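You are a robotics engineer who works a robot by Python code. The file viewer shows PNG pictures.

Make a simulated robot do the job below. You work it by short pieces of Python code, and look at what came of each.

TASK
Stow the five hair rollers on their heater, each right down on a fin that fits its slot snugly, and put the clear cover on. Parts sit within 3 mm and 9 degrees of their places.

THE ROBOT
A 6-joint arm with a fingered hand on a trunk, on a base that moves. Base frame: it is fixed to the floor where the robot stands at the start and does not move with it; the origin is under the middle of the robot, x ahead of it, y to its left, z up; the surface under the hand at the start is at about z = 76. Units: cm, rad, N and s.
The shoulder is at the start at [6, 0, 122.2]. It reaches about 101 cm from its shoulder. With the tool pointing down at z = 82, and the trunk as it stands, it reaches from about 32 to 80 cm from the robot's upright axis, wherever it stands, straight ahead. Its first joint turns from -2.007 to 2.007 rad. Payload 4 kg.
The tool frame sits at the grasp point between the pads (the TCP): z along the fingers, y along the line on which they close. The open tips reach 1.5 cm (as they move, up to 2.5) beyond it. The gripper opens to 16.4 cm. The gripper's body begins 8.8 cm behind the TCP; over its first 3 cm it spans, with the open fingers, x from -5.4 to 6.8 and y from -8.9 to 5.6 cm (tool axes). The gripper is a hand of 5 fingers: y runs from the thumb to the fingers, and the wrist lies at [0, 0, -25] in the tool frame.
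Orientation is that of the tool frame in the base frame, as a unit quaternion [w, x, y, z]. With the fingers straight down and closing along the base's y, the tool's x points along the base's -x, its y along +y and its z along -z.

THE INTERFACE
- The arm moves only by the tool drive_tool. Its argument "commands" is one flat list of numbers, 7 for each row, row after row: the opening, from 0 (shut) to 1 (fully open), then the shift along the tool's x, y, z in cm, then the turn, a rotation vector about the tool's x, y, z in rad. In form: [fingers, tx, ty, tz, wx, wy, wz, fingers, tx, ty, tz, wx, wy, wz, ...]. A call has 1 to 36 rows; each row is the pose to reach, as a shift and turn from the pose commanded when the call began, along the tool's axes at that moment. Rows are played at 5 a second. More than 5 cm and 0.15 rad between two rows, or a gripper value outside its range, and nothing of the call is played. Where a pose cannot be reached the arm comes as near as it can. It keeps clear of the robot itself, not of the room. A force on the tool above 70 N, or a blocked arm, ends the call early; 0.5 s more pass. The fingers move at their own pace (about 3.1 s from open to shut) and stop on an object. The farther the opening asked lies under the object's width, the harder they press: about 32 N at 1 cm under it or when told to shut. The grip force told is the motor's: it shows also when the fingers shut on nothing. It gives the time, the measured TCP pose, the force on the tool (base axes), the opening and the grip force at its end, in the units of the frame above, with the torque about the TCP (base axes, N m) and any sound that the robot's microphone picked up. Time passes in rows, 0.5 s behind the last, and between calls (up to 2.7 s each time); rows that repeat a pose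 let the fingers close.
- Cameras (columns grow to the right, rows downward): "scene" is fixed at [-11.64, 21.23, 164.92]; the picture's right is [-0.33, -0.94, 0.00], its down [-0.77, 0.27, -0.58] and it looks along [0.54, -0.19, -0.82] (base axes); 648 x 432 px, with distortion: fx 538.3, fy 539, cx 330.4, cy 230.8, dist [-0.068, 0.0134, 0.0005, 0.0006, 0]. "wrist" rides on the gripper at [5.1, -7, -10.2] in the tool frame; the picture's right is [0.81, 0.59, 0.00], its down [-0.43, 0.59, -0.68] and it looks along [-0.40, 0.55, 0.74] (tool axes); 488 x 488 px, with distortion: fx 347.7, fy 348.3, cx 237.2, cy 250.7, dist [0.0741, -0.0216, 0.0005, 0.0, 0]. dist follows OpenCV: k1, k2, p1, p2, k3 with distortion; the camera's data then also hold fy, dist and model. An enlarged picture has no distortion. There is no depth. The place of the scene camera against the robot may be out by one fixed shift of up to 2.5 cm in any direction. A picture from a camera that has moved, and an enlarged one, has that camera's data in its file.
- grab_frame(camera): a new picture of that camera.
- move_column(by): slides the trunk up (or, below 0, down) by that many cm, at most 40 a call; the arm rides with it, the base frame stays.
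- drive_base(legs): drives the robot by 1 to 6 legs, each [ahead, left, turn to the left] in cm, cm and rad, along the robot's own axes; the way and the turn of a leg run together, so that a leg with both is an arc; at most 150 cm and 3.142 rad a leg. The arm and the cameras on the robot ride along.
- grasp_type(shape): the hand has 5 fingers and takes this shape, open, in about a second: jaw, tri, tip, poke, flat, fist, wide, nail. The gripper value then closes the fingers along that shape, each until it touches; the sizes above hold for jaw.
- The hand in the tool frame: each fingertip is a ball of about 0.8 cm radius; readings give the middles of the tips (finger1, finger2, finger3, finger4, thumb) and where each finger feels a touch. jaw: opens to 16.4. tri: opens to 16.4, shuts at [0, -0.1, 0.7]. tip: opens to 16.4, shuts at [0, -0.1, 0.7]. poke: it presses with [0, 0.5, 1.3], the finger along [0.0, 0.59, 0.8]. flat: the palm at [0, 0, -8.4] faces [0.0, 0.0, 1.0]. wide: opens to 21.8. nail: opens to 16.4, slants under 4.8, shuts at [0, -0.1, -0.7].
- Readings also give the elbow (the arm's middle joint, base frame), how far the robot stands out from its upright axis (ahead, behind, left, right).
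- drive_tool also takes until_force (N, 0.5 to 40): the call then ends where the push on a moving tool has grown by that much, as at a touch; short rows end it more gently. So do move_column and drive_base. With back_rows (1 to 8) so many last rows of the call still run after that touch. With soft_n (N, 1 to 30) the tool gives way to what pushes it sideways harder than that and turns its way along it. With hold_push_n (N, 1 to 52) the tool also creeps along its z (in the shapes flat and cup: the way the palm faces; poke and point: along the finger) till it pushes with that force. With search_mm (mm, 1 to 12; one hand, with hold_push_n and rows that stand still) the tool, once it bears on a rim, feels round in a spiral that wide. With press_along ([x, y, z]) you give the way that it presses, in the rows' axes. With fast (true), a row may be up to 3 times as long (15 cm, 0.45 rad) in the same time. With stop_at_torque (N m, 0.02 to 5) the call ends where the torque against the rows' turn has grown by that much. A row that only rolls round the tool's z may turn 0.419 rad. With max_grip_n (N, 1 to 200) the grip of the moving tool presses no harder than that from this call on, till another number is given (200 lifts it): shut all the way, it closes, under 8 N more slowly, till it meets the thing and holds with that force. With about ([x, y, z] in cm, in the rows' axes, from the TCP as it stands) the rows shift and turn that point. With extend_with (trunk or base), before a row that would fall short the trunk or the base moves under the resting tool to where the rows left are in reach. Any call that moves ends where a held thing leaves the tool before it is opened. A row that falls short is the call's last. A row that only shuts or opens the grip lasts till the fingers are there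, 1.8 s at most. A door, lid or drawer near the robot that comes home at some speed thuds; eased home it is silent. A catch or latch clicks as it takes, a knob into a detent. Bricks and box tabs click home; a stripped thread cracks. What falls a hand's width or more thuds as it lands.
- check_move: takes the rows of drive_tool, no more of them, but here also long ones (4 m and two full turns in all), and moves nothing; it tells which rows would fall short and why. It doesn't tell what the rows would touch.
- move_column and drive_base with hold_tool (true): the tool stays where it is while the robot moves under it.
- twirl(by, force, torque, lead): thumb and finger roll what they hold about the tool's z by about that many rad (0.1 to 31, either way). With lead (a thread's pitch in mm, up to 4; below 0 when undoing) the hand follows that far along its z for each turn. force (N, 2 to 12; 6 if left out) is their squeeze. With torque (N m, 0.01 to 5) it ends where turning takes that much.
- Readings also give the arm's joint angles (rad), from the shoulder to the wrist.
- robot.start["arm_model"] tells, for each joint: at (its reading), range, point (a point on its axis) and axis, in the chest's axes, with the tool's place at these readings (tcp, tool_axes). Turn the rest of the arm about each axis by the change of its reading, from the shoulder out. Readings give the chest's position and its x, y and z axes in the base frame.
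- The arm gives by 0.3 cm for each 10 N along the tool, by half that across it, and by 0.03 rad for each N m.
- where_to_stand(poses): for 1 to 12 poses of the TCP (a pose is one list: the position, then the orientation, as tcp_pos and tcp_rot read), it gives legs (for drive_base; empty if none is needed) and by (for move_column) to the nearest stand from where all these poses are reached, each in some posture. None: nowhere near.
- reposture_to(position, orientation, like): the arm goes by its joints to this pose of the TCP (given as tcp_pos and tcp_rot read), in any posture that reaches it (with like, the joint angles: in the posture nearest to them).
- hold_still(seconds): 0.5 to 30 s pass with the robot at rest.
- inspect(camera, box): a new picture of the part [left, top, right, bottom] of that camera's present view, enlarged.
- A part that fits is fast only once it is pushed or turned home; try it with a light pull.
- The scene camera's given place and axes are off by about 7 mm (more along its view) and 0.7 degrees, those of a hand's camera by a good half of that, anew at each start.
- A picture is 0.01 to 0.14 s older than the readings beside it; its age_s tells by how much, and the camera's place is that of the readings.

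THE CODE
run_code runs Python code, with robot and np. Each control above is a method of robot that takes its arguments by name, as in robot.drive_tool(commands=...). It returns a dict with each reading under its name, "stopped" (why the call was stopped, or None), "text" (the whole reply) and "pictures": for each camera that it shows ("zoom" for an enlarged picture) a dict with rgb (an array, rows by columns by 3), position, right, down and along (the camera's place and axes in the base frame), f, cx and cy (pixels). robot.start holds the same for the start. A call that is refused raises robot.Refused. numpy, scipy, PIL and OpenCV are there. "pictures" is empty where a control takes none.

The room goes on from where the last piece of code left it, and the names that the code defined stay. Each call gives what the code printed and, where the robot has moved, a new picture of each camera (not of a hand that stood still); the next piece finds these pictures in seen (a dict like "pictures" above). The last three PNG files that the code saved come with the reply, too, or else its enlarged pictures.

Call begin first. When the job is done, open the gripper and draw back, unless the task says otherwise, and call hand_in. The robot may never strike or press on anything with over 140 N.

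Request:
begin()

```text
The code runs in /workdir/runs/start0.
clock: 0.0
tcp_pos: [51.66, 5.27, 100.39]
tcp_rot: [-0.002, -0.001, 1.0, 0.0]
ft_force: [0.4, 0.0, -0.2]
ft_torque: [0.01, -0.01, -0.01]
finger_gap: 16.42
finger_force: 0.0
shape: jaw
fingertips: [[8.48, -2.84, 0.75], [5.3, 7.27, 0.69], [-5.25, 7.27, 0.84], [-8.5, -2.71, 0.77], [-0.03, -8.98, 0.69]]
joint angles: [-0.112, 0.37, 0.0, 2.058, 0.0, 0.714, -1.459]
elbow: [22.2, 1.97, 153.64]
trunk travel left (down, up): [-75.0, 24.0]
robot x, y, heading: [0.18, 0.31, -0.001]
stands out: [61.3, 30.8, 30.8, 30.8]
chest position: [0.16, 0.07, 122.08]
chest axes: [[1.0, 0.0, -0.0013], [0.0, 1.0, -0.001], [0.0013, 0.001, 1.0]]
at 0 s; pictures: scene, wrist
```

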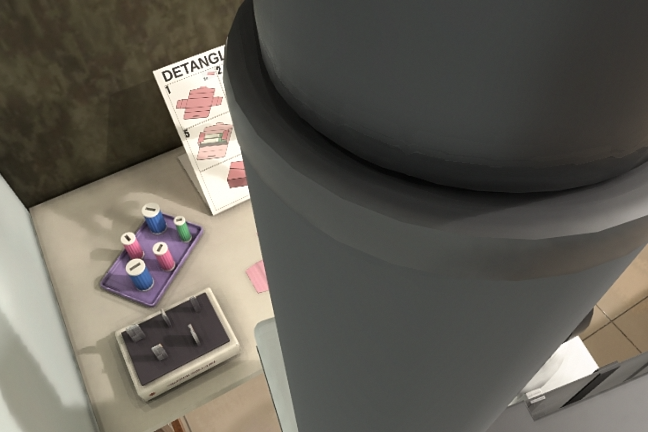

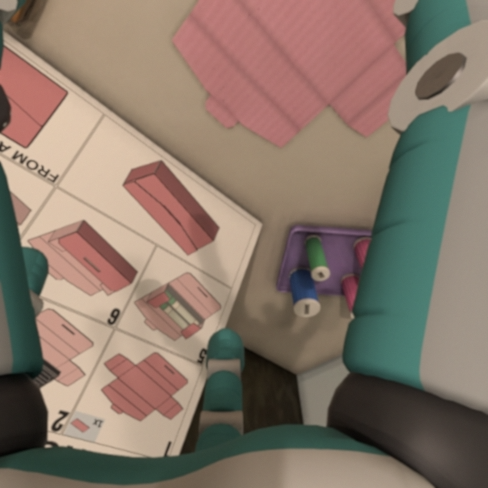

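```python
import json
print({k:(v if k!='pictures' else None) for k,v in robot.start.items()})
for k,p in robot.start['pictures'].items():
    print(k,{a:b for a,b in p.items() if a!='rgb'})
r=robot.inspect(camera='scene',box=[90,180,270,420])
print({a:b for a,b in r['pictures']['zoom'].items() if a!='rgb'}, r['pictures']['zoom']['rgb'].shape)
```

```text
{'stopped': None, 'text': 'clock: 0.0\ntcp_pos: [51.66, 5.27, 100.39]\ntcp_rot: [-0.002, -0.001, 1.0, 0.0]\nft_force: [0.4, 0.0, -0.2]\nft_torque: [0.01, -0.01, -0.01]\nfinger_gap: 16.42\nfinger_force: 0.0\nshape: jaw\nfingertips: [[8.48, -2.84, 0.75], [5.3, 7.27, 0.69], [-5.25, 7.27, 0.84], [-8.5, -2.71, 0.77], [-0.03, -8.98, 0.69]]\njoint angles: [-0.112, 0.37, 0.0, 2.058, 0.0, 0.714, -1.459]\nelbow: [22.2, 1.97, 153.64]\ntrunk travel left (down, up): [-75.0, 24.0]\nrobot x, y, heading: [0.18, 0.31, -0.001]\nstands out: [61.3, 30.8, 30.8, 30.8]\nchest position: [0.16, 0.07, 122.08]\nchest axes: [[1.0, 0.0, -0.0013], [0.0, 1.0, -0.001], [0.0013, 0.001, 1.0]]', 'clock': 0.0, 'tcp_pos': [51.66, 5.27, 100.39], 'tcp_rot': [-0.002, -0.001, 1.0, 0.0], 'ft_force': [0.4, 0.0, -0.2], 'ft_torque': [0.01, -0.01, -0.01], 'finger_gap': 16.42, 'finger_force': 0.0, 'shape': 'jaw', 'fingertips': [[8.48, -2.84, 0.75], [5.3, 7.27, 0.69], [-5.25, 7.27, 0.84], [-8.5, -2.71, 0.77], [-0.03, -8.98, 0.69]], 'joint angles': [-0.112, 0.37, 0.0, 2.058, 0.0, 0.714, -1.459], 'elbow': [22.2, 1.97, 153.64], 'trunk travel left (down, up)': [-75.0, 24.0], 'robot x, y, heading': [0.18, 0.31, -0.001], 'stands out': [61.3, 30.8, 30.8, 30.8], 'chest position': [0.16, 0.07, 122.08], 'chest axes': [[1.0, 0.0, -0.0013], [0.0, 1.0, -0.001], [0.0013, 0.001, 1.0]], 'pictures': None, 'arm_model': {'at': [-0.11118, 0.37071, 0.0, 2.05757, -0.00017, 0.71297, -1.45962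], 'range': [[-1.95477, 1.95477], [-0.31416, 2.70526], [0.0, 0.0], [0.03491, 2.56563], [-2.86234, 2.86234], [-1.41372, 1.41372], [-3.00197, 3.00197]], 'point': [[5.85, -0.11, -9.96], [5.84, -0.12, 0.04], [9.64, 0.29, 9.91], [22.11, 1.66, 31.53], [33.46, 2.94, 24.32], [51.36, 4.96, 3.55], [51.37, 4.96, -3.45]], 'axis': [[0.0013, 0.001, -1.0], [-0.111, 0.9938, 0.0009], [0.0, 0.0, 0.0], [-0.111, 0.9938, 0.0009], [0.6513, 0.0734, -0.7553], [-0.1111, 0.9938, 0.0008], [0.0016, 0.001, -1.0]], 'slides': [False, False, False, False, False, False, False], 'tcp': [51.4, 4.98, -21.45], 'tool_axes': [[-1.0, -0.0001, -0.0016], [-0.0001, 1.0, 0.001], [0.0016, 0.001, -1.0]]}}
scene {'position': array([-11.64,  21.23, 164.92]), 'right': array([-0.3307, -0.9437,  0.    ]), 'down': array([-0.7711,  0.2702, -0.5765]), 'along': array([ 0.5441, -0.1907, -0.8171]), 'f': 538.3, 'cx': 330.4, 'cy': 230.8, 'fy': 539.0, 'dist': array([-0.068 ,  0.0134,  0.0005,  0.0006,  0.    ]), 'model': 'radial', 'age_s': 0.052}
wrist {'position': array([ 46.66,  -1.85, 110.72]), 'right': array([-8.089e-01,  5.879e-01,  1.000e-04]), 'down': array([0.433 , 0.5958, 0.6763]), 'along': array([ 0.3976,  0.5472, -0.7366]), 'f': 347.7, 'cx': 237.2, 'cy': 250.7, 'fy': 348.3, 'dist': array([ 0.0741, -0.0216,  0.0005,  0.    ,  0.    ]), 'model': 'radial', 'age_s': 0.055}
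{'position': array([-11.64,  21.23, 164.92]), 'right': array([-0.3307, -0.9437,  0.    ]), 'down': array([-0.7711,  0.2702, -0.5765]), 'along': array([ 0.5441, -0.1907, -0.8171]), 'f': 960.0, 'cx': 597.1, 'cy': 91.8, 'age_s': 0.052} (436, 648, 3)
at 0 s; pictures: 002_zoom.png
```

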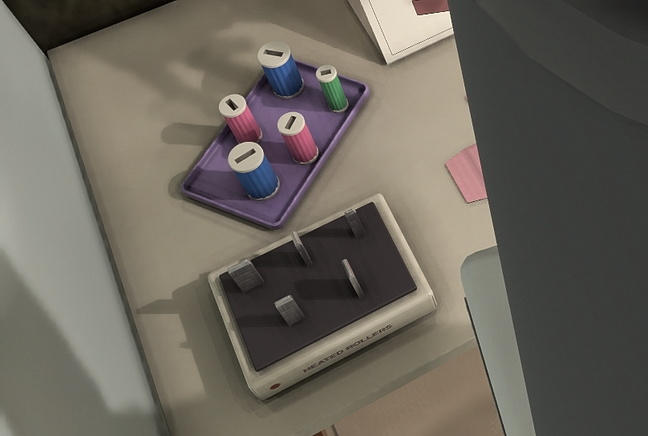

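```python
import cv2
from PIL import Image, ImageDraw
from scipy.spatial.transform import Rotation as R
from scipy.optimize import least_squares
np.set_printoptions(precision=3,suppress=True,linewidth=150)
def Kd(p):
    K=np.array([[p['f'],0,p['cx']],[0,p.get('fy',p['f']),p['cy']],[0,0,1.]])
    return K,np.array(p.get('dist',np.zeros(5)),float)
def Rc(p):
    M=np.array([p['right'],p['down'],p['along']],float).T
    u,s,vt=np.linalg.svd(M); return u@vt
def ray(p,uv):
    K,d=Kd(p)
    n=cv2.undistortPoints(np.array([[uv]],float),K,d)[0,0]
    v=Rc(p)@np.array([n[0],n[1],1]); return v/np.linalg.norm(v)
def atz(p,uv,z):
    v=ray(p,uv); o=np.array(p['position'],float)
    return o+v*(z-o[2])/v[2]
def proj(p,P):
    P=np.atleast_2d(np.array(P,float))
    c=(P-np.array(p['position']))@Rc(p)
    K,d=Kd(p)
    uv,_=cv2.projectPoints(c,np.zeros(3),np.zeros(3),K,d)
    return uv[:,0,:]
def tri(obs):
    A=np.zeros((3,3));b=np.zeros(3)
    for p,uv in obs:
        v=ray(p,uv);M=np.eye(3)-np.outer(v,v);A+=M;b+=M@np.array(p['position'])
    X=np.linalg.solve(A,b)
    return X,[np.round(proj(p,X)[0]-np.array(uv),1) for p,uv in obs]
z0=r['pictures']['zoom']
for n,uv,z in [('blueA',(274,52),82),('green',(327,73),82),('pinkA',(232,103),82),('pinkB',(291,122),82),('blueB',(246,155),82),
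  ('h1',(208,275),80),('h2',(383,194),80),('h3',(432,295),80),('h4',(256,388),80),('tablecorner',(48,52),76),('tableedge',(330,428),76),('tableedge',(475,340),76),('wall',(165,430),76),('sign',(386,63),76),('pale',(462,270),76)]:
    print(n,atz(z0,uv,z))
r=robot.inspect(camera='scene',box=[200,230,400,432])
r=robot.inspect(camera='scene',box=[448,250,648,432])
```

```text
blueA [60.216 33.33  82.   ]
green [55.477 28.387 82.   ]
pinkA [54.878 38.481 82.   ]
pinkB [50.436 33.018 82.   ]
blueB [47.93  37.936 82.   ]
h1 [36.995 43.524 80.   ]
h2 [40.15  25.924 80.   ]
h3 [27.943 23.836 80.   ]
h4 [24.52  40.691 80.   ]
tablecorner [74.143 59.112 76.   ]
tableedge [20.302 35.762 76.   ]
tableedge [23.958 21.158 76.   ]
wall [25.079 49.931 76.   ]
sign [59.507 22.202 76.   ]
pale [31.418 20.488 76.   ]
at 0 s; pictures: 003_zoom.png, 004_zoom.png
```

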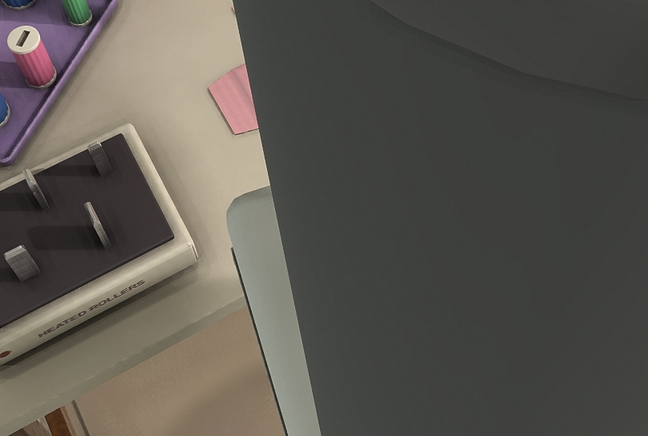

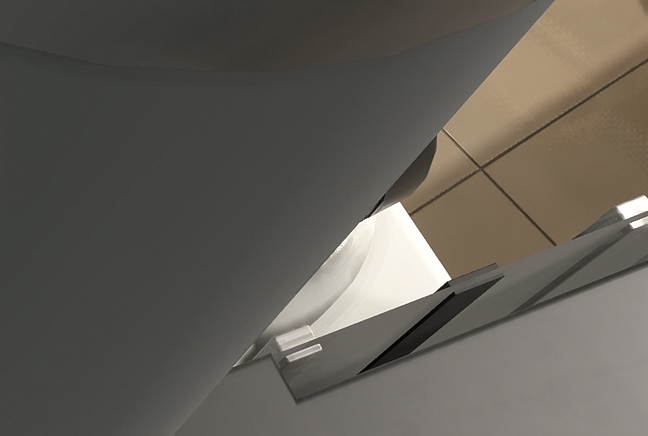

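```python
S={'r':robot.start,'g':1.0}
def q2R(q): return R.from_quat([q[1],q[2],q[3],q[0]])
def R2q(Rr):
    q=Rr.as_quat(); return [float(q[3]),float(q[0]),float(q[1]),float(q[2])]
def upd(r):
    if 'tcp_pos' in r: S['r']=r
    return r
def pose(): return np.array(S['r']['tcp_pos'],float),q2R(S['r']['tcp_rot'])
def down(yaw_deg):  # tool down, tool y along base y rotated by yaw about base z
    return R.from_euler('z',yaw_deg,degrees=True)*R.from_matrix(np.diag([-1.,1,-1]))
def rows_to(P,Rt=None,g=None,step=3.0,astep=0.12,hold=0,minrows=1):
    p0,R0=pose()
    if Rt is None: Rt=R0
    if g is None: g=S['g']
    d=R0.inv().apply(np.array(P,float)-p0); w=(R0.inv()*Rt).as_rotvec()
    n=int(max(minrows,np.ceil(np.linalg.norm(d)/step),np.ceil(np.linalg.norm(w)/astep)))
    rows=[[g,*(d*i/n),*(w*i/n)] for i in range(1,n+1)]
    rows+= [rows[-1]]*hold
    return rows
def flat(rows): return [float(x) for r_ in rows for x in r_]
def brief(r):
    print('pos',r['tcp_pos'],'rot',r['tcp_rot'],'F',r['ft_force'],'T',r['ft_torque'],'gap',r['finger_gap'],'ff',r['finger_force'],'stop',r['stopped'])
def go(P,Rt=None,g=None,step=3.0,astep=0.12,hold=0,quiet=False,minrows=1,**kw):
    if Rt is None: Rt=pose()[1]
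    if g is not None: S['g']=g
    while True:
        rows=rows_to(P,Rt,S['g'],step,astep,hold,minrows)
        last=len(rows)<=36
        r=upd(robot.drive_tool(commands=flat(rows[:36]),**kw))
        if last or r['stopped']: break
    if not quiet or r['stopped']: brief(r)
    return r
def chk(P,Rt):
    r=robot.check_move(commands=flat(rows_to(P,Rt,step=10,astep=0.3)))
    print(r['text']); return r
def save(p,name,scale=1):
    im=Image.fromarray(np.asarray(p['rgb']).astype(np.uint8))
    if scale!=1: im=im.resize((int(im.width*scale),int(im.height*scale)),Image.LANCZOS)
    im.save(name)
def grab(c='wrist'):
    r=robot.grab_frame(camera=c); return r['pictures'][c]
def zoom(box,c='wrist'):
    return robot.inspect(camera=c,box=[int(b) for b in box])['pictures']['zoom']
r=go([45,5,115],down(0))
w1=grab(); save(w1,'a.png',1.5)
r=go([45,5,115],down(-70))
w2=grab(); save(w2,'b.png',1.5)
r=go([45,5,115],down(-140))
print(r['text'])
```

```text
pos [44.83, 4.77, 115.21] rot [0.001, 0.0, 1.0, -0.002] F [0.3, -0.3, 0.0] T [0.01, 0.0, -0.03] gap 16.42 ff 0.0 stop None
pos [44.97, 5.07, 114.92] rot [0.0, 0.575, 0.818, 0.002] F [-1.3, 0.3, 0.1] T [0.0, -0.03, -0.03] gap 16.42 ff 0.1 stop None
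pos [45.17, 5.01, 115.22] rot [0.001, 0.939, 0.343, -0.002] F [-0.5, -0.4, -1.0] T [0.02, -0.01, -0.01] gap 16.42 ff 0.0 stop None
clock: 7.5
tcp_pos: [45.17, 5.01, 115.22]
tcp_rot: [0.001, 0.939, 0.343, -0.002]
ft_force: [-0.5, -0.4, -1.0]
ft_torque: [0.02, -0.01, -0.01]
finger_gap: 16.42
finger_force: 0.0
shape: jaw
fingertips: [[8.48, -2.84, 0.75], [5.3, 7.27, 0.69], [-5.25, 7.27, 0.84], [-8.5, -2.71, 0.77], [-0.03, -8.98, 0.69]]
joint angles: [-0.124, -0.035, 0.0, 2.147, -0.002, 1.031, 0.995]
elbow: [8.69, 0.39, 157.78]
joints allow a turn about the tool's z of: [1.92, -4.014]
trunk travel left (down, up): [-75.0, 24.0]
robot x, y, heading: [0.18, 0.31, -0.001]
stands out: [54.9, 30.8, 30.8, 30.8]
chest position: [0.21, 0.15, 122.17]
chest axes: [[1.0, 0.0, -0.0007], [0.0, 1.0, -0.001], [0.0007, 0.001, 1.0]]
at 8 s; pictures: scene, wrist, a.png, b.png
```

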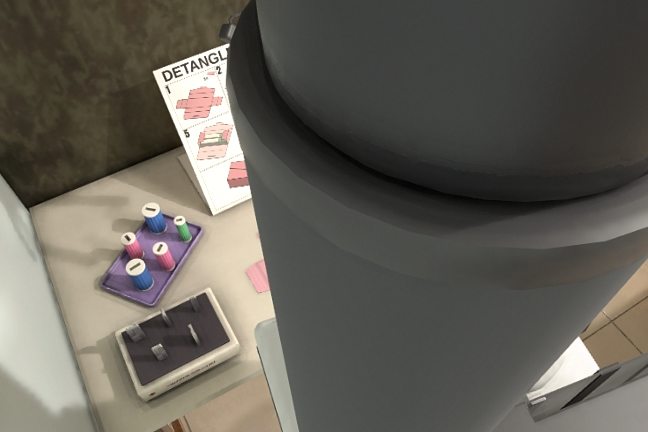

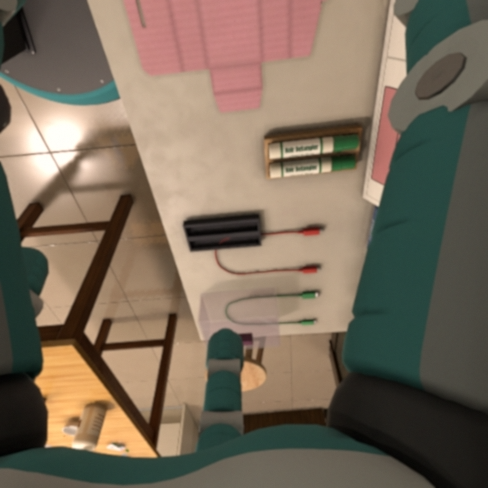

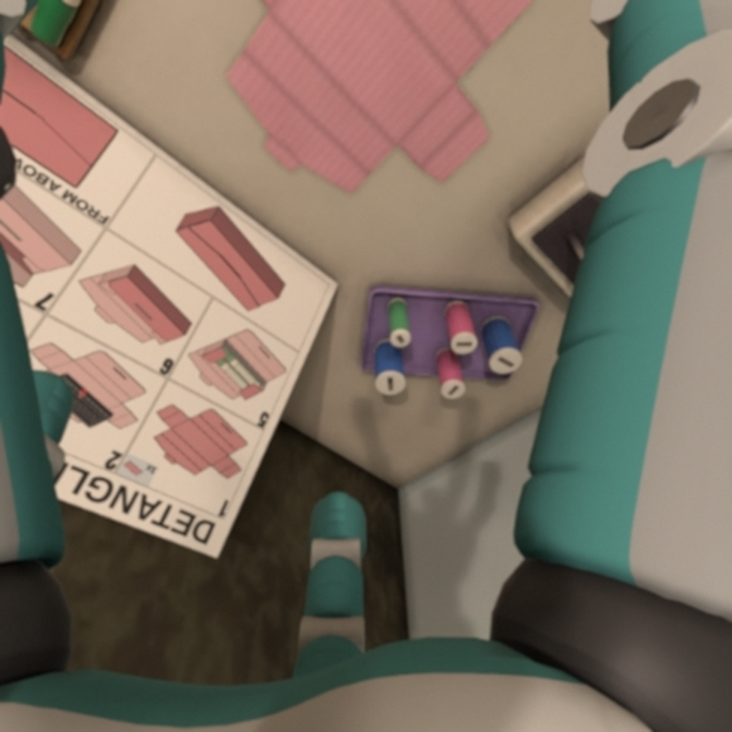

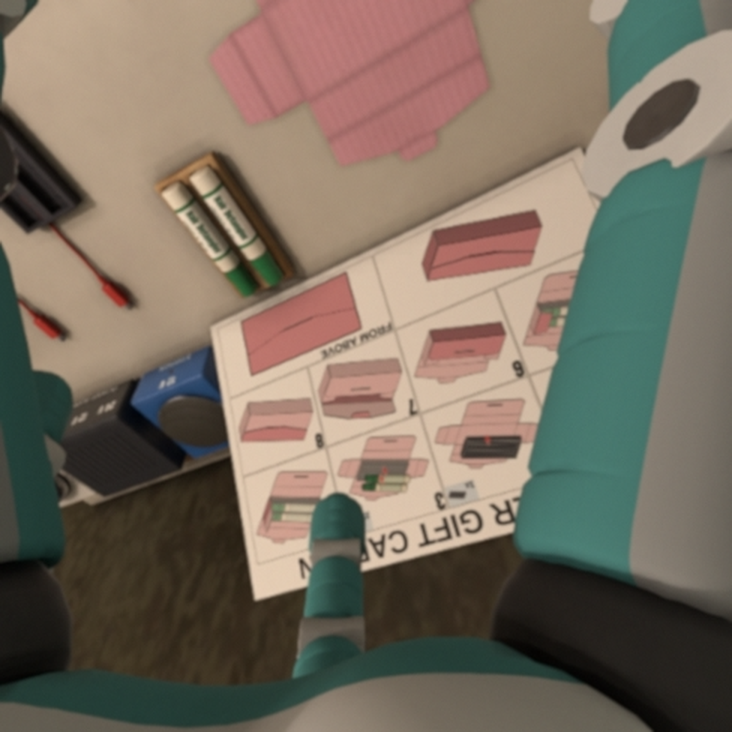

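```python
w3=seen['wrist']
z=zoom([170,240,340,410])
for uv in [(200,293),(270,290),(200,340),(345,331),(90,0),(243,340)]:
    print(uv,atz(w3,uv,76))
```

```text
(200, 293) [ 40.485 -44.875  76.   ]
(270, 290) [ 55.486 -42.743  76.   ]
(200, 340) [ 40.52  -62.946  76.   ]
(345, 331) [ 75.497 -56.16   76.   ]
(90, 0) [28.207  5.465 76.   ]
(243, 340) [ 51.289 -62.142  76.   ]
at 8 s; pictures: 011_zoom.png
```

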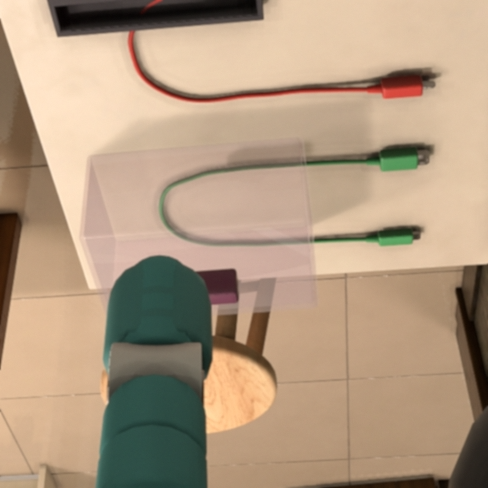

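```python
sc=robot.start['pictures']['scene']
print('sign top',tri([(sc,(153,69)),(w1,(218/1.5,557/1.5))]))
print('sign bot',tri([(sc,(213,214)),(w1,(337/1.5,284/1.5))]))
print('corner',tri([(sc,(29,208)),(w1,(399/1.5,489/1.5))]))
print('blueA',tri([(z0,(274,52)),(w1,(390/1.5,383/1.5))]))
print('green',tri([(z0,(327,73)),(w1,(400/1.5,338/1.5))]))
print('pinkA',tri([(z0,(232,103)),(w1,(453/1.5,389/1.5))]))
print('pinkB',tri([(z0,(291,122)),(w1,(463/1.5,343/1.5))]))
print('blueB',tri([(z0,(246,155)),(w1,(506/1.5,361/1.5))]))
print(atz(w1,(540/1.5,405/1.5),76),atz(w1,(399/1.5,489/1.5),76))
# track the commanded pose myself
S['cmd']=None
def pose():
    if S.get('cmd') is not None: return S['cmd'][0].copy(),S['cmd'][1]
    return np.array(S['r']['tcp_pos'],float),q2R(S['r']['tcp_rot'])
def meas(): return np.array(S['r']['tcp_pos'],float),q2R(S['r']['tcp_rot'])
def go(P,Rt=None,g=None,step=3.0,astep=0.12,hold=0,quiet=False,minrows=1,**kw):
    if Rt is None: Rt=pose()[1]
    if g is not None: S['g']=g
    while True:
        p0,R0=pose()
        rows=rows_to(P,Rt,S['g'],step,astep,hold,minrows)
        last=len(rows)<=36
        r=upd(robot.drive_tool(commands=flat(rows[:36]),**kw))
        lr=np.array(rows[:36][-1])
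        S['cmd']=(p0+R0.apply(lr[1:4]),R0*R.from_rotvec(lr[4:7]))
        if r['stopped'] or any(k in kw for k in ('soft_n','hold_push_n','search_mm')): S['cmd']=None
        if last or r['stopped']: break
    if not quiet or r['stopped']: brief(r)
    return r
r=go([42,22,104],down(-10))
print(r['text'])
```

```text
sign top (array([ 75.328,  25.414, 101.928]), [array([0.3, 1.2]), array([-1.1,  1.6])])
sign bot (array([60.461, 22.135, 75.158]), [array([-0.5, -0.4]), array([ 0.2, -0.7])])
corner (array([76.646, 60.116, 73.971]), [array([-0.4, -0.7]), array([ 0.3, -0.6])])
blueA (array([61.203, 33.529, 81.031]), [array([-0.7, -0.9]), array([ 0.2, -0.7])])
green (array([56.614, 28.599, 80.919]), [array([-1.5, -1.5]), array([ 0.4, -1.4])])
pinkA (array([55.819, 38.746, 80.957]), [array([-0.6, -0.6]), array([ 0.2, -0.5])])
pinkB (array([51.538, 33.297, 80.812]), [array([-1.4, -1.3]), array([ 0.3, -1.2])])
blueB (array([48.884, 38.258, 80.959]), [array([-1.4, -1.3]), array([ 0.3, -1.1])])
[49.785 52.787 76.   ] [75.383 57.823 76.   ]
pos [41.84, 21.99, 103.99] rot [0.001, 0.087, 0.996, 0.001] F [-0.6, -0.2, 0.8] T [0.03, 0.0, 0.01] gap 16.42 ff 0.1 stop None
clock: 11.9
tcp_pos: [41.84, 21.99, 103.99]
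tcp_rot: [0.001, 0.087, 0.996, 0.001]
ft_force: [-0.6, -0.2, 0.8]
ft_torque: [0.03, 0.0, 0.01]
finger_gap: 16.42
finger_force: 0.1
shape: jaw
fingertips: [[8.48, -2.84, 0.75], [5.3, 7.27, 0.69], [-5.25, 7.27, 0.84], [-8.5, -2.71, 0.77], [-0.03, -8.98, 0.69]]
joint angles: [-0.548, 0.215, 0.0, 2.173, 0.002, 0.75, -0.852]
elbow: [15.57, 5.78, 155.98]
joints allow a turn about the tool's z of: [3.84, -2.094]
trunk travel left (down, up): [-75.0, 24.0]
robot x, y, heading: [0.18, 0.31, -0.001]
stands out: [51.0, 30.8, 31.3, 30.8]
chest position: [0.1, 0.16, 122.25]
chest axes: [[1.0, 0.0, -0.0008], [0.0, 1.0, -0.0015], [0.0008, 0.0015, 1.0]]
at 12 s; pictures: scene, wrist
```

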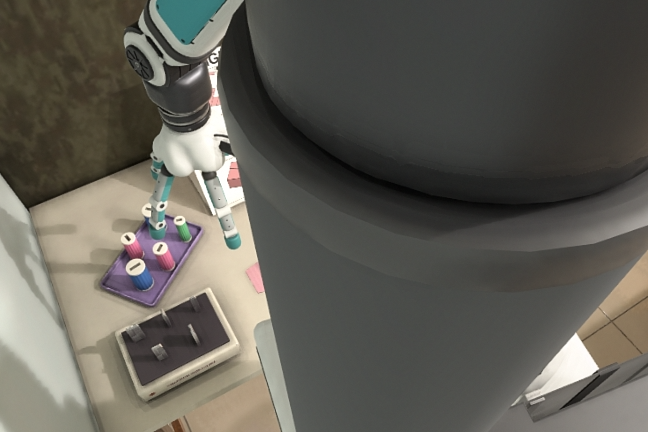

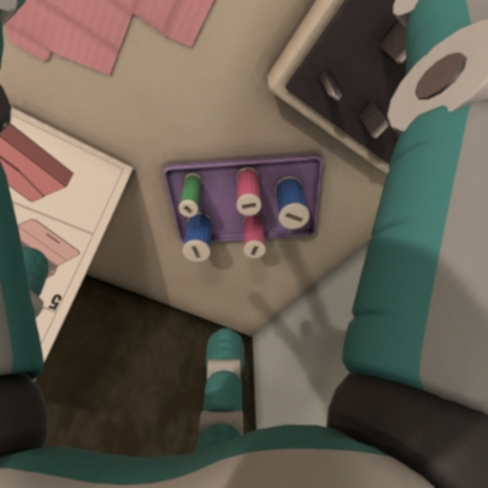

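```python
CAMP=np.array([5.1,-7,-10.2])
V={}
def snap(name,T,half_cm=None,half_px=None,sv=True):
    p=seen_or_grab()
    uv=proj(p,T)[0]; d=np.linalg.norm(np.array(T)-p['position'])
    h=half_px or half_cm*p['f']/d
    b=[max(0,uv[0]-h),max(0,uv[1]-h),min(488,uv[0]+h),min(488,uv[1]+h)]
    z=zoom(b); z=dict(z); z['cmd']=pose(); z['meas']=meas(); z['j']=S['r']['joint angles']; z['full']=p
    V[name]=z
    if sv: save(z,name+'.png',1.6)
    return z
def seen_or_grab(): return grab()
def look(T,phi,s=15,**kw):
    Rt=down(phi-54)
    al=Rt.apply([-0.40,0.55,0.74])
    return go(np.array(T)-s*al,Rt,hold=2,**kw)
Tt=[55,34.5,81]
for n,phi in [('t0',0),('t45',45),('t90',90)]:
    look(Tt,phi,16); snap(n,[55,34.5,80],9)
    print(V[n]['cmd'][0],V[n]['position'],V[n]['f'])
```

```text
pos [44.04, 34.42, 92.61] rot [-0.002, 0.454, 0.891, 0.002] F [-1.2, -0.7, 0.5] T [0.01, -0.03, -0.02] gap 16.42 ff 0.1 stop None
[44.119 34.505 92.84 ] [ 35.38  34.43 102.88] 820.9
pos [47.3, 26.93, 92.74] rot [-0.001, 0.078, 0.997, 0.002] F [-0.2, -1.6, 0.5] T [-0.01, 0.01, -0.04] gap 16.42 ff 0.1 stop None
[47.302 26.81  92.84 ] [ 41.15  20.67 102.97] 821.3
pos [54.97, 23.75, 92.74] rot [0.0, -0.308, 0.951, 0.001] F [-0.3, -0.4, 0.8] T [0.0, 0.03, -0.01] gap 16.42 ff 0.1 stop None
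[54.995 23.619 92.84 ] [ 54.9   15.   102.83] 820.9
at 18 s; pictures: scene, wrist, t0.png, t45.png, t90.png
```

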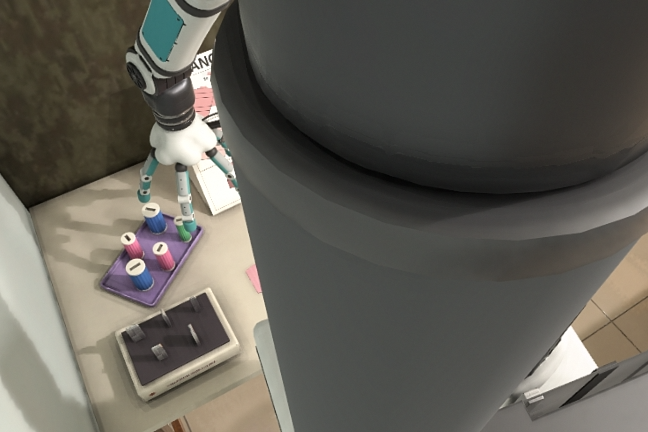

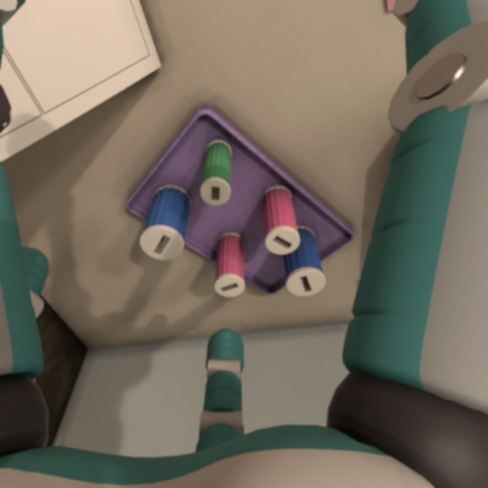

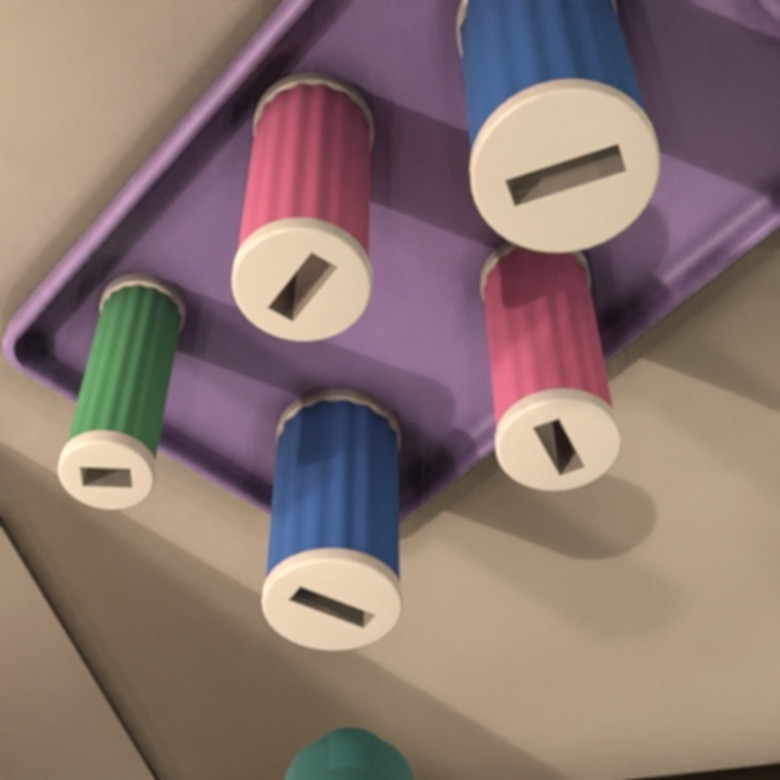

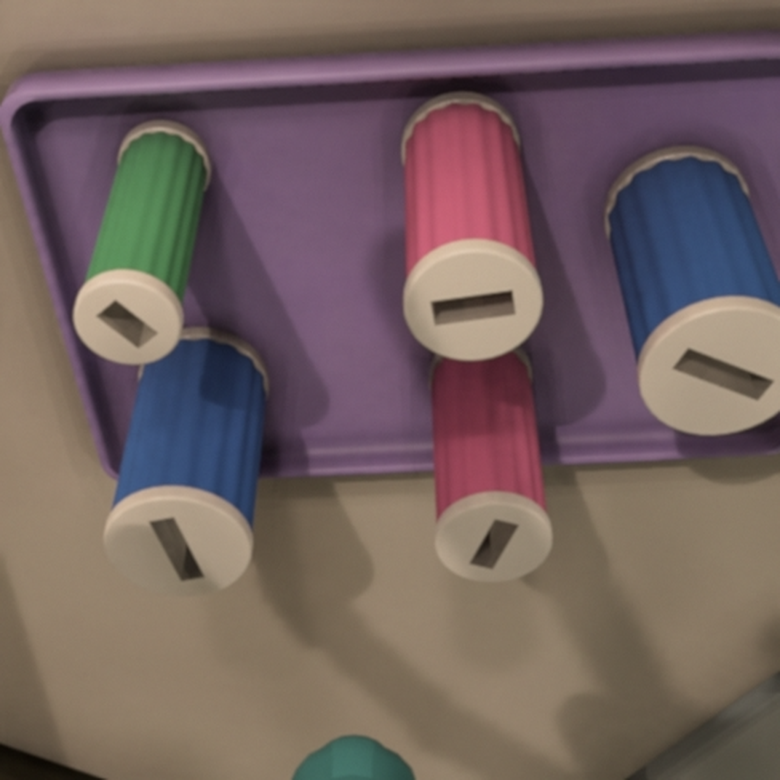

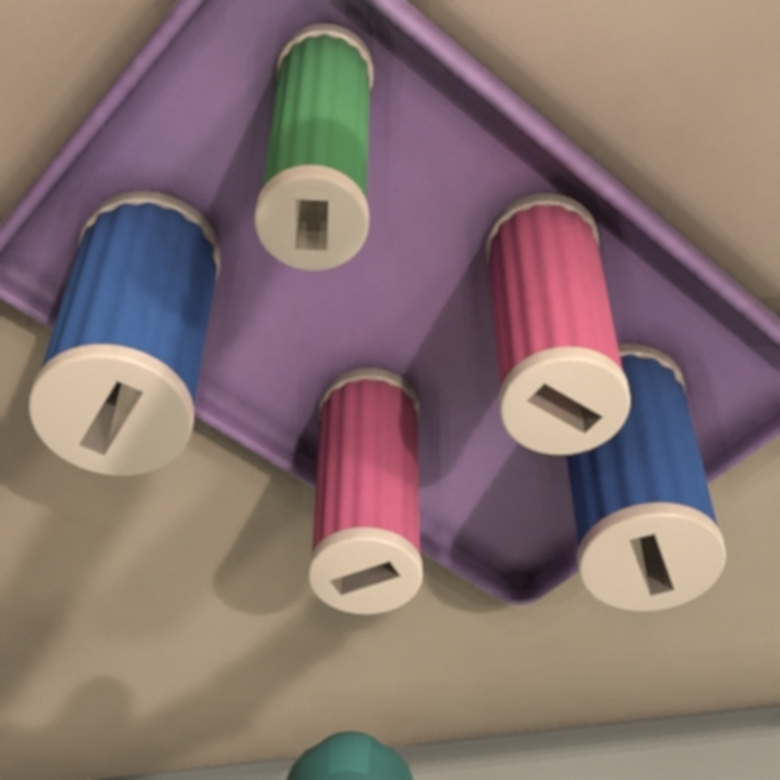

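```python
Th=[32.5,33.5,81]
for n,phi in [('h150',150),('h90',90),('h20',20)]:
    look(Th,phi,17); snap(n,[32.5,33.5,80],11)
    print(V[n]['cmd'][0],V[n]['position'],V[n]['f'],V[n]['j'])
```

```text
pos [42.56, 27.78, 93.46] rot [-0.001, 0.743, -0.67, 0.003] F [0.7, 0.4, -0.3] T [-0.05, -0.01, -0.01] gap 16.42 ff 0.0 stop None
[42.51  27.715 93.58 ] [ 49.99  23.33 103.68] 695.9 [-0.651, 0.518, 0.0, 2.068, -0.007, 0.55, -2.588]
pos [32.44, 22.18, 93.58] rot [0.0, -0.308, 0.951, 0.002] F [0.4, 0.1, -0.4] T [-0.01, 0.02, 0.0] gap 16.42 ff 0.0 stop None
[32.494 21.939 93.58 ] [ 32.45  13.3  103.52] 693.2 [-0.689, 0.326, 0.0, 2.419, 0.012, 0.393, -1.518]
pos [25.28, 26.94, 93.43] rot [0.0, 0.089, 0.996, 0.002] F [0.0, -1.2, -0.4] T [-0.04, -0.01, -0.03] gap 16.42 ff 0.0 stop None
[21.634 29.551 93.58 ] [ 19.    20.75 103.62] 672.0 [-0.946, 0.302, 0.0, 2.459, 0.005, 0.375, -0.452]
at 24 s; pictures: scene, wrist, h150.png, h90.png, h20.png
```

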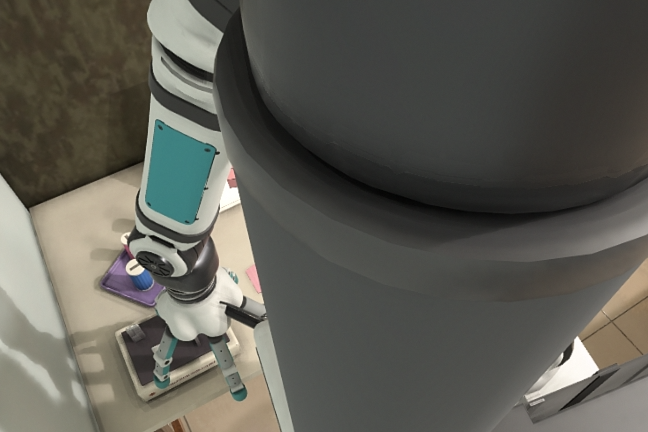

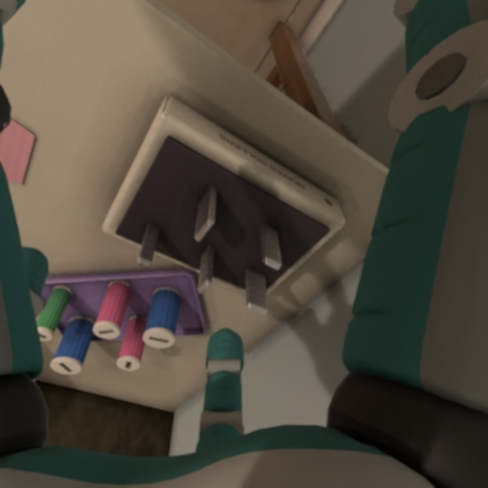

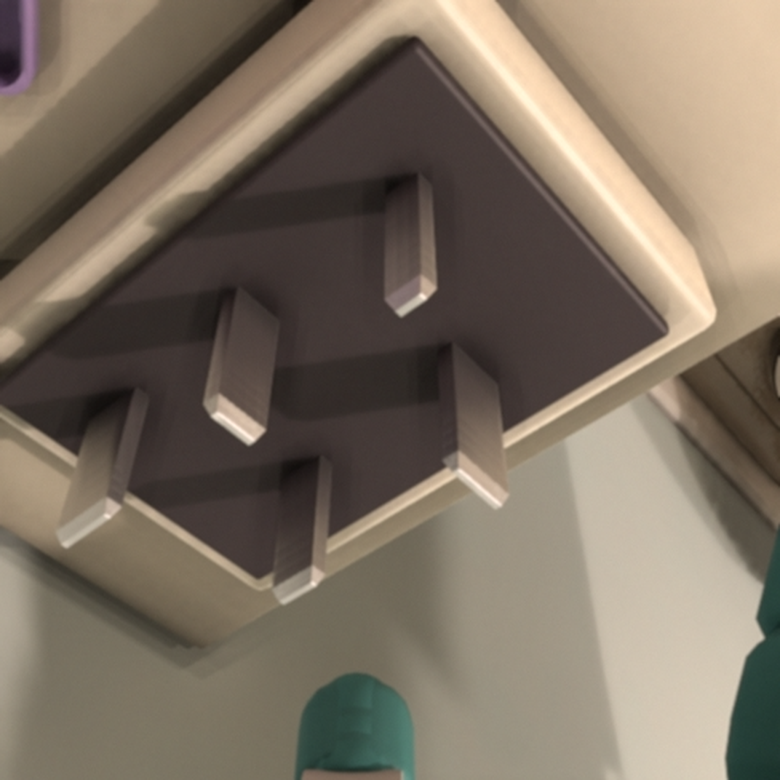

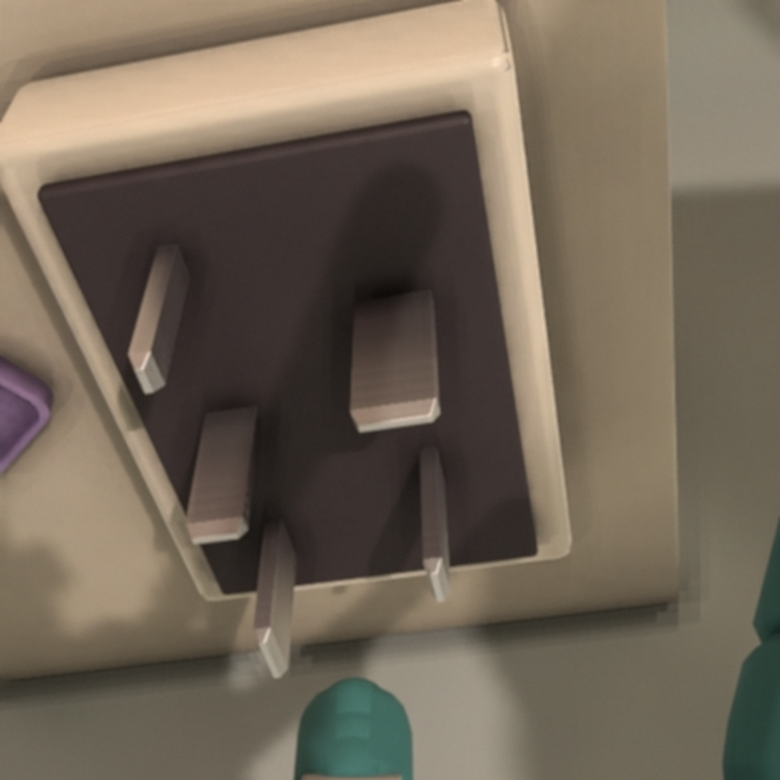

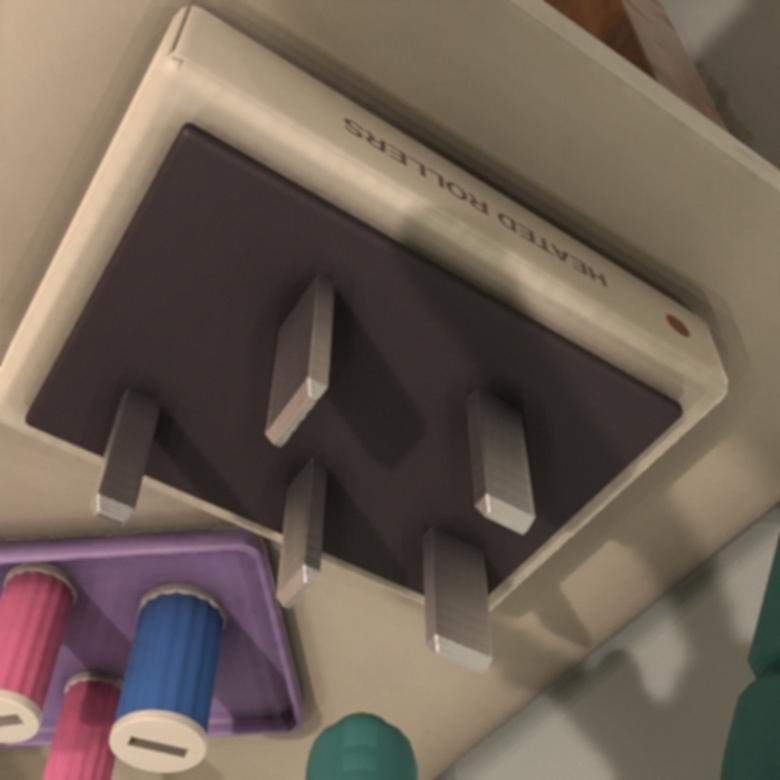

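```python
print(S['r']['text'])
S['cmd']=None
r=go([36,28,98],down(0),hold=2)
print(r['text'])
```

```text
clock: 24.2
tcp_pos: [25.28, 26.94, 93.43]
tcp_rot: [0.0, 0.089, 0.996, 0.002]
ft_force: [0.0, -1.2, -0.4]
ft_torque: [-0.04, -0.01, -0.03]
finger_gap: 16.42
finger_force: 0.0
shape: jaw
fingertips: [[8.48, -2.84, 0.75], [5.3, 7.27, 0.69], [-5.25, 7.27, 0.84], [-8.5, -2.71, 0.77], [-0.03, -8.98, 0.69]]
joint angles: [-0.946, 0.302, 0.0, 2.459, 0.005, 0.375, -0.452]
elbow: [14.07, 11.63, 154.73]
out of reach, approached as far as the arm can: row 8 (row 8: the arm would meet the robot's body; short by 0.9 cm and 0.087 rad)
joints allow a turn about the tool's z of: [0.0, -2.443]
trunk travel left (down, up): [-75.0, 24.0]
robot x, y, heading: [0.18, 0.31, -0.001]
stands out: [34.4, 30.8, 36.2, 30.8]
chest position: [0.15, 0.15, 122.3]
chest axes: [[1.0, 0.0, -0.0005], [0.0, 1.0, -0.0018], [0.0005, 0.0018, 1.0]]
pos [36.09, 28.01, 98.01] rot [0.001, 0.001, 1.0, -0.001] F [-0.2, 0.3, -0.4] T [0.0, 0.0, 0.02] gap 16.42 ff 0.0 stop None
clock: 25.6
tcp_pos: [36.09, 28.01, 98.01]
tcp_rot: [0.001, 0.001, 1.0, -0.001]
ft_force: [-0.2, 0.3, -0.4]
mean force: [0.81, -0.34, 0.39]
ft_torque: [0.0, 0.0, 0.02]
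finger_gap: 16.42
finger_force: 0.0
shape: jaw
fingertips: [[8.6, -2.86, 0.68], [5.3, 7.27, 0.69], [-5.25, 7.27, 0.84], [-8.5, -2.71, 0.77], [-0.03, -8.98, 0.69]]
joint angles: [-0.749, 0.325, 0.0, 2.222, -0.003, 0.593, -0.819]
elbow: [16.93, 10.19, 154.39]
joints allow a turn about the tool's z of: [3.84, -2.094]
trunk travel left (down, up): [-75.0, 24.0]
robot x, y, heading: [0.18, 0.31, -0.001]
stands out: [45.7, 30.8, 36.5, 30.8]
chest position: [0.17, 0.16, 122.3]
chest axes: [[1.0, 0.0, -0.0007], [0.0, 1.0, -0.0019], [0.0007, 0.0019, 1.0]]
at 26 s; pictures: scene, wrist
```

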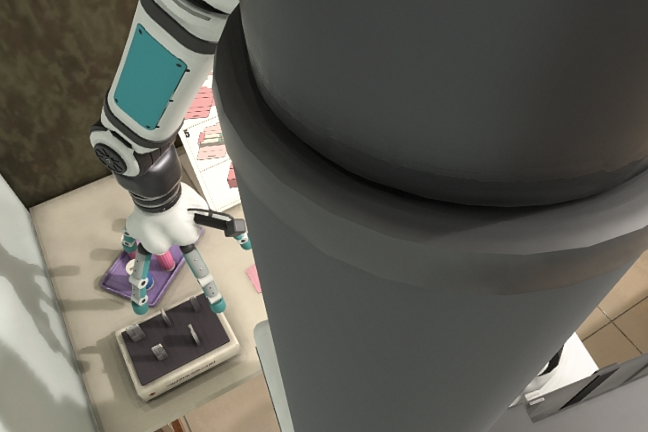

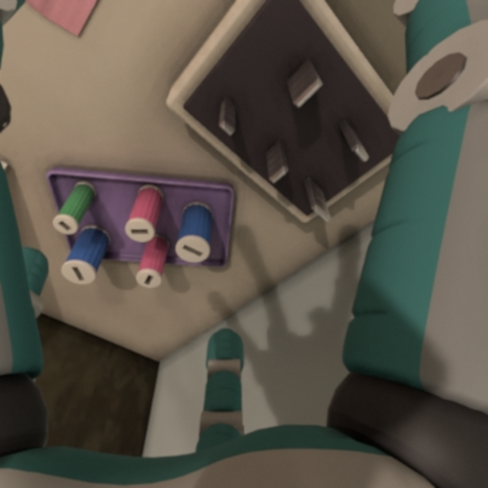

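```python
def go(P,Rt=None,g=None,step=3.0,astep=0.12,hold=0,quiet=False,minrows=1,**kw):
    if Rt is None: Rt=pose()[1]
    if g is not None: S['g']=g
    while True:
        p0,R0=pose()
        rows=rows_to(P,Rt,S['g'],step,astep,hold,minrows)
        last=len(rows)<=36
        r=upd(robot.drive_tool(commands=flat(rows[:36]),**kw))
        lr=np.array(rows[:36][-1])
        S['cmd']=(p0+R0.apply(lr[1:4]),R0*R.from_rotvec(lr[4:7]))
        short='out of reach' in r['text']
        if short: print('SHORT:',[l for l in r['text'].split('\n') if 'out of reach' in l])
        if short or r['stopped'] or any(k in kw for k in ('soft_n','hold_push_n','search_mm')): S['cmd']=None
        if last or r['stopped'] or short: break
    if not quiet or r['stopped']: brief(r)
    if 'sound' in r['text']: print([l for l in r['text'].split('\n') if 'sound' in l])
    if short and not kw.get('okshort'): raise RuntimeError('short')
    return r
V['h20']['cmd']=V['h20']['meas']
# nominal hand-eye from the readings
for n,v in V.items():
    p,Rm=v['meas']; print(n,Rm.inv().apply(v['position']-p), R.from_matrix(Rm.as_matrix().T@Rc(v)).as_rotvec(), v['meas'][0]-v['cmd'][0],(v['cmd'][1].inv()*Rm).as_rotvec())
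def u(x,y): return np.array([(x+.5)/1.6-.5,(y+.5)/1.6-.5])
PT={
 'green':{'t0':(106,477),'t45':(128,324),'t90':(312,225)},
 'pinkB':{'t0':(302,287),'t45':(474,308),'t90':(565,408)},
 'blueB':{'t0':(566,176),'t45':(724,374),'t90':(652,565),'h20':(158,747)},
 'pinkA':{'t0':(559,447),'t45':(494,545),'t90':(365,578)},
 'blueA':{'t0':(333,607),'t45':(177,549),'t90':(111,418)},
 'BR':{'h150':(417,42),'h90':(41,189),'h20':(26,422)},
 'FR':{'h150':(667,330),'h90':(470,117),'h20':(187,128)},
 'FL':{'h150':(258,579),'h90':(537,553),'h20':(682,410)},
 'F1':{'h150':(411,304),'h90':(149,378),'h20':(110,518)},
 'F2':{'h150':(234,427),'h90':(216,539),'h20':(296,593)},
 'F3':{'h150':(87,529),'h90':(272,661),'h20':(461,663)},
 'F4':{'h150':(479,488),'h90':(396,425),'h20':(294,421)},
 'F5':{'h150':(297,591),'h90':(438,585),'h20':(504,525)}}
for k,d in PT.items():
    print(k,tri([(V[n],u(*uv)) for n,uv in d.items()]))
```

```text
t0 [  5.153  -6.982 -10.255] [-0.721 -0.233  0.599] [-0.079 -0.085 -0.23 ] [-0.002  0.005  0.   ]
t45 [  5.125  -7.101 -10.245] [-0.72  -0.233  0.599] [-0.002  0.12  -0.1  ] [-0.004  0.002 -0.001]
t90 [  5.18   -7.028 -10.107] [-0.717 -0.235  0.597] [-0.025  0.131 -0.1  ] [-0.002 -0.001  0.002]
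h150 [  5.224  -6.988 -10.165] [-0.721 -0.233  0.599] [ 0.05   0.065 -0.12 ] [0.005 0.003 0.001]
h90 [ 5.185 -7.162 -9.974] [-0.718 -0.234  0.597] [-0.054  0.241  0.   ] [-0.004 -0.001  0.002]
h20 [  5.087  -7.165 -10.217] [-0.718 -0.234  0.6  ] [0. 0. 0.] [0. 0. 0.]
green (array([56.24 , 28.329, 81.97 ]), [array([6.8, 9.3]), array([ 1.2, -0.1]), array([  8.4, -11. ])])
pinkB (array([51.121, 32.978, 81.856]), [array([ 8., 11.]), array([ 0.7, -1.1]), array([ 7.7, -8.9])])
blueB (array([48.659, 37.765, 81.983]), [array([ 0.7, 15.6]), array([-2.9, -0.5]), array([ 7.6, -7.6]), array([ 5.7, -0. ])])
pinkA (array([55.487, 38.4  , 81.846]), [array([5.4, 9.2]), array([ 0.5, -1.2]), array([ 4.9, -7.3])])
blueA (array([60.766, 33.191, 81.948]), [array([4. , 7.8]), array([ 1.3, -0.2]), array([ 5.2, -8.6])])
BR (array([40.948, 27.388, 79.709]), [array([ 14.6, -13. ]), array([2.5, 2.8]), array([9.5, 7.8])])
FR (array([30.529, 25.515, 79.562]), [array([12.3, -9.4]), array([3.6, 1.3]), array([11.4, 12.3])])
FL (array([27.668, 41.03 , 79.519]), [array([ 7. , -9.2]), array([1.4, 1.6]), array([6.3, 9.2])])
F1 (array([37.92 , 29.352, 84.506]), [array([ 14.4, -12.3]), array([0.4, 2.5]), array([10.4,  8.8])])
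F2 (array([36.992, 34.631, 84.53 ]), [array([ 11. , -11.2]), array([0.3, 0.7]), array([7.8, 9.8])])
F3 (array([35.998, 39.96 , 84.527]), [array([ 8., -9.]), array([-0.6,  1.3]), array([5.5, 7.1])])
F4 (array([32.34 , 30.69 , 84.502]), [array([ 10.8, -10.2]), array([1.5, 0.5]), array([ 9.7, 11.4])])
F5 (array([31.281, 36.731, 84.434]), [array([ 8.6, -9.8]), array([-0.6,  2.7]), array([7.2, 7.9])])
at 26 s; pictures: none, as the robot has not moved
```

```python
for n,v in V.items():
    p,Rm=v['cmd']; print(n,Rm.inv().apply(v['position']-p), R.from_matrix(Rm.as_matrix().T@Rc(v)).as_rotvec(), (v['meas'][1].inv()*R.from_matrix(Rc(v))).as_rotvec())
HE0_t=np.array([5.14,-7.06,-10.18]); HE0_R=R.from_rotvec([-0.719,-0.2337,0.5985])
HE=np.zeros(6)
def campose(v,he=None,dv=np.zeros(6)):
    # nominal camera pose as reported, corrected by the hand-eye error he (camera-fixed) and view error dv
    if he is None: he=HE
    Rn=R.from_matrix(Rc(v)); Rtool=Rn*HE0_R.inv()
    t=np.array(v['position'],float)+Rtool.apply(he[:3])+dv[:3]
    return t,(R.from_rotvec(dv[3:])*Rn*R.from_rotvec(he[3:])).as_matrix()
def cor(v,he=None,dv=None):
    if dv is None: dv=v.get('dv',np.zeros(6))
    t,M=campose(v,he,dv); o=dict(v); o['position']=t; o['right'],o['down'],o['along']=M.T; return o
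def pj(v,P,he=None,dv=np.zeros(6)):
    t,M=campose(v,he,dv); c=(np.atleast_2d(P)-t)@M
    return np.c_[v['f']*c[:,0]/c[:,2]+v['cx'], v.get('fy',v['f'])*c[:,1]/c[:,2]+v['cy']]
names=list(PT); vn=list(V)
X0=np.array([tri([(V[n],u(*uv)) for n,uv in PT[k].items()])[0] for k in names])
def res(x):
    he=x[:6]; dv=x[6:6+6*len(vn)].reshape(-1,6); X=x[6+6*len(vn):].reshape(-1,3)
    o=[he[:3]/0.4,he[3:]/0.007,(dv[:,:3]/0.08).ravel(),(dv[:,3:]/0.002).ravel()]
    for k,Xk in zip(names,X):
        for n,uv in PT[k].items():
            o.append((pj(V[n],Xk,he,dv[vn.index(n)])[0]-u(*uv))/1.0)
    return np.concatenate(o)
s=least_squares(res,np.r_[np.zeros(6+6*len(vn)),X0.ravel()])
print(s.x[:6]); print(s.x[6:6+6*len(vn)].reshape(-1,6)); 
for k,Xk in zip(names,s.x[6+6*len(vn):].reshape(-1,3)): print(k,Xk)
print(np.sqrt(np.mean(s.fun[6+6*len(vn):]**2)), np.sqrt(np.diag(np.linalg.inv(s.jac.T@s.jac)))[:6])
```

```text
t0 [  5.076  -7.114 -10.04 ] [-0.721 -0.227  0.601] [-0.721 -0.233  0.599]
t45 [  5.116  -7.026 -10.13 ] [-0.723 -0.229  0.599] [-0.72  -0.233  0.599]
t90 [ 5.143 -6.917 -9.99 ] [-0.719 -0.236  0.599] [-0.717 -0.235  0.597]
h150 [  5.142  -6.981 -10.1  ] [-0.715 -0.232  0.601] [-0.721 -0.233  0.599]
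h90 [ 5.114 -6.963 -9.94 ] [-0.722 -0.235  0.599] [-0.718 -0.234  0.597]
h20 [  5.087  -7.165 -10.217] [-0.718 -0.234  0.6  ] [-0.718 -0.234  0.6  ]
[ 0.235  0.479  0.001  0.001  0.008 -0.004]
[[-0.013 -0.022 -0.006 -0.     0.    -0.   ]
 [ 0.018 -0.008 -0.043 -0.001 -0.     0.   ]
 [ 0.003 -0.003  0.033  0.001  0.    -0.   ]
 [-0.009 -0.026 -0.012 -0.    -0.001  0.   ]
 [ 0.023 -0.003  0.037  0.001  0.    -0.   ]
 [-0.021  0.061 -0.008  0.     0.     0.001]]
green [55.854 28.873 82.122]
pinkB [50.711 33.392 82.127]
blueB [48.207 38.269 82.138]
pinkA [54.959 38.772 82.128]
blueA [60.295 33.736 82.095]
BR [40.359 27.558 79.821]
FR [30.046 25.586 79.795]
FL [27.036 40.848 79.825]
F1 [37.29  29.476 84.613]
F2 [36.295 34.706 84.645]
F3 [35.254 39.97  84.649]
F4 [31.736 30.711 84.699]
F5 [30.617 36.657 84.653]
0.4885974959538111 [0.124 0.181 0.4   0.004 0.004 0.004]
at 26 s; pictures: none, as the robot has not moved
```

```python
HE=s.x[:6].copy()
for i,n in enumerate(vn): V[n]['dv']=s.x[6+6*i:12+6*i].copy()
PX=dict(zip(names,s.x[6+6*len(vn):].reshape(-1,3)))
c=cor(V['h90']); print('table corner',atz(c,u(678,600),76),atz(c,u(0,680),76),atz(c,u(668,0),76))
r=go([40,30,98],down(20),hold=1)
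def setg(g,n=3,**kw):
    S['g']=g
    r=upd(robot.drive_tool(commands=flat([[g,0,0,0,0,0,0]]*n),**kw)); 
    if r['stopped']: S['cmd']=None
    return r
for g in (0.3,0.15):
    r=setg(g); print(g,r['finger_gap'],r['fingertips'])
save(grab(),'a.png',1.3)
r=upd(robot.grasp_type(shape='tri')); print(r['text'])
for g in (0.3,0.15):
    r=setg(g); print(g,r['finger_gap'],r['fingertips'])
```

```text
table corner [20.448 48.002 76.   ] [48.383 53.486 76.   ] [24.997 24.357 76.   ]
pos [39.99, 30.03, 98.02] rot [0.0, -0.174, 0.985, 0.001] F [1.1, 0.3, 0.0] T [0.01, -0.02, -0.01] gap 16.42 ff 0.1 stop None
0.3 5.07 [[3.01, -0.81, 0.7], [1.82, 2.48, 0.65], [-1.74, 2.5, 0.63], [-3.02, -0.91, 0.66], [-0.01, -3.53, 0.7]]
0.15 2.52 [[1.82, -0.63, 0.58], [1.17, 1.57, 0.71], [-1.22, 1.53, 0.67], [-1.82, -0.65, 0.54], [-0.03, -2.07, 0.6]]
clock: 32.0
tcp_pos: [39.99, 30.05, 98.02]
tcp_rot: [0.0, -0.173, 0.985, 0.001]
ft_force: [-0.1, 0.4, 0.6]
ft_torque: [0.02, 0.02, -0.02]
finger_gap: 15.51
finger_force: 0.1
shape: tri
fingertips: [[10.9, -3.54, -0.89], [5.27, 7.04, 0.73], [-5.21, 7.06, 0.66], [-10.91, -3.63, -0.91], [0.04, -8.89, 0.67]]
joint angles: [-0.719, 0.408, 0.0, 2.084, 0.003, 0.644, -1.201]
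elbow: [19.22, 11.8, 153.19]
trunk travel left (down, up): [-75.0, 24.0]
robot x, y, heading: [0.18, 0.31, -0.001]
stands out: [52.7, 30.8, 39.6, 30.8]
chest position: [0.04, 0.16, 122.13]
chest axes: [[1.0, 0.0, -0.0009], [0.0, 1.0, -0.0019], [0.0009, 0.0019, 1.0]]
0.3 4.78 [[11.3, -3.68, -1.08], [1.91, 2.56, 0.75], [-1.86, 2.64, 0.62], [-11.29, -3.74, -1.2], [-0.01, -3.24, 0.74]]
0.15 2.37 [[11.17, -3.67, -1.14], [1.19, 1.62, 0.65], [-1.21, 1.65, 0.58], [-11.15, -3.77, -1.05], [0.05, -1.99, 0.67]]
at 37 s; pictures: scene, wrist, a.png
```

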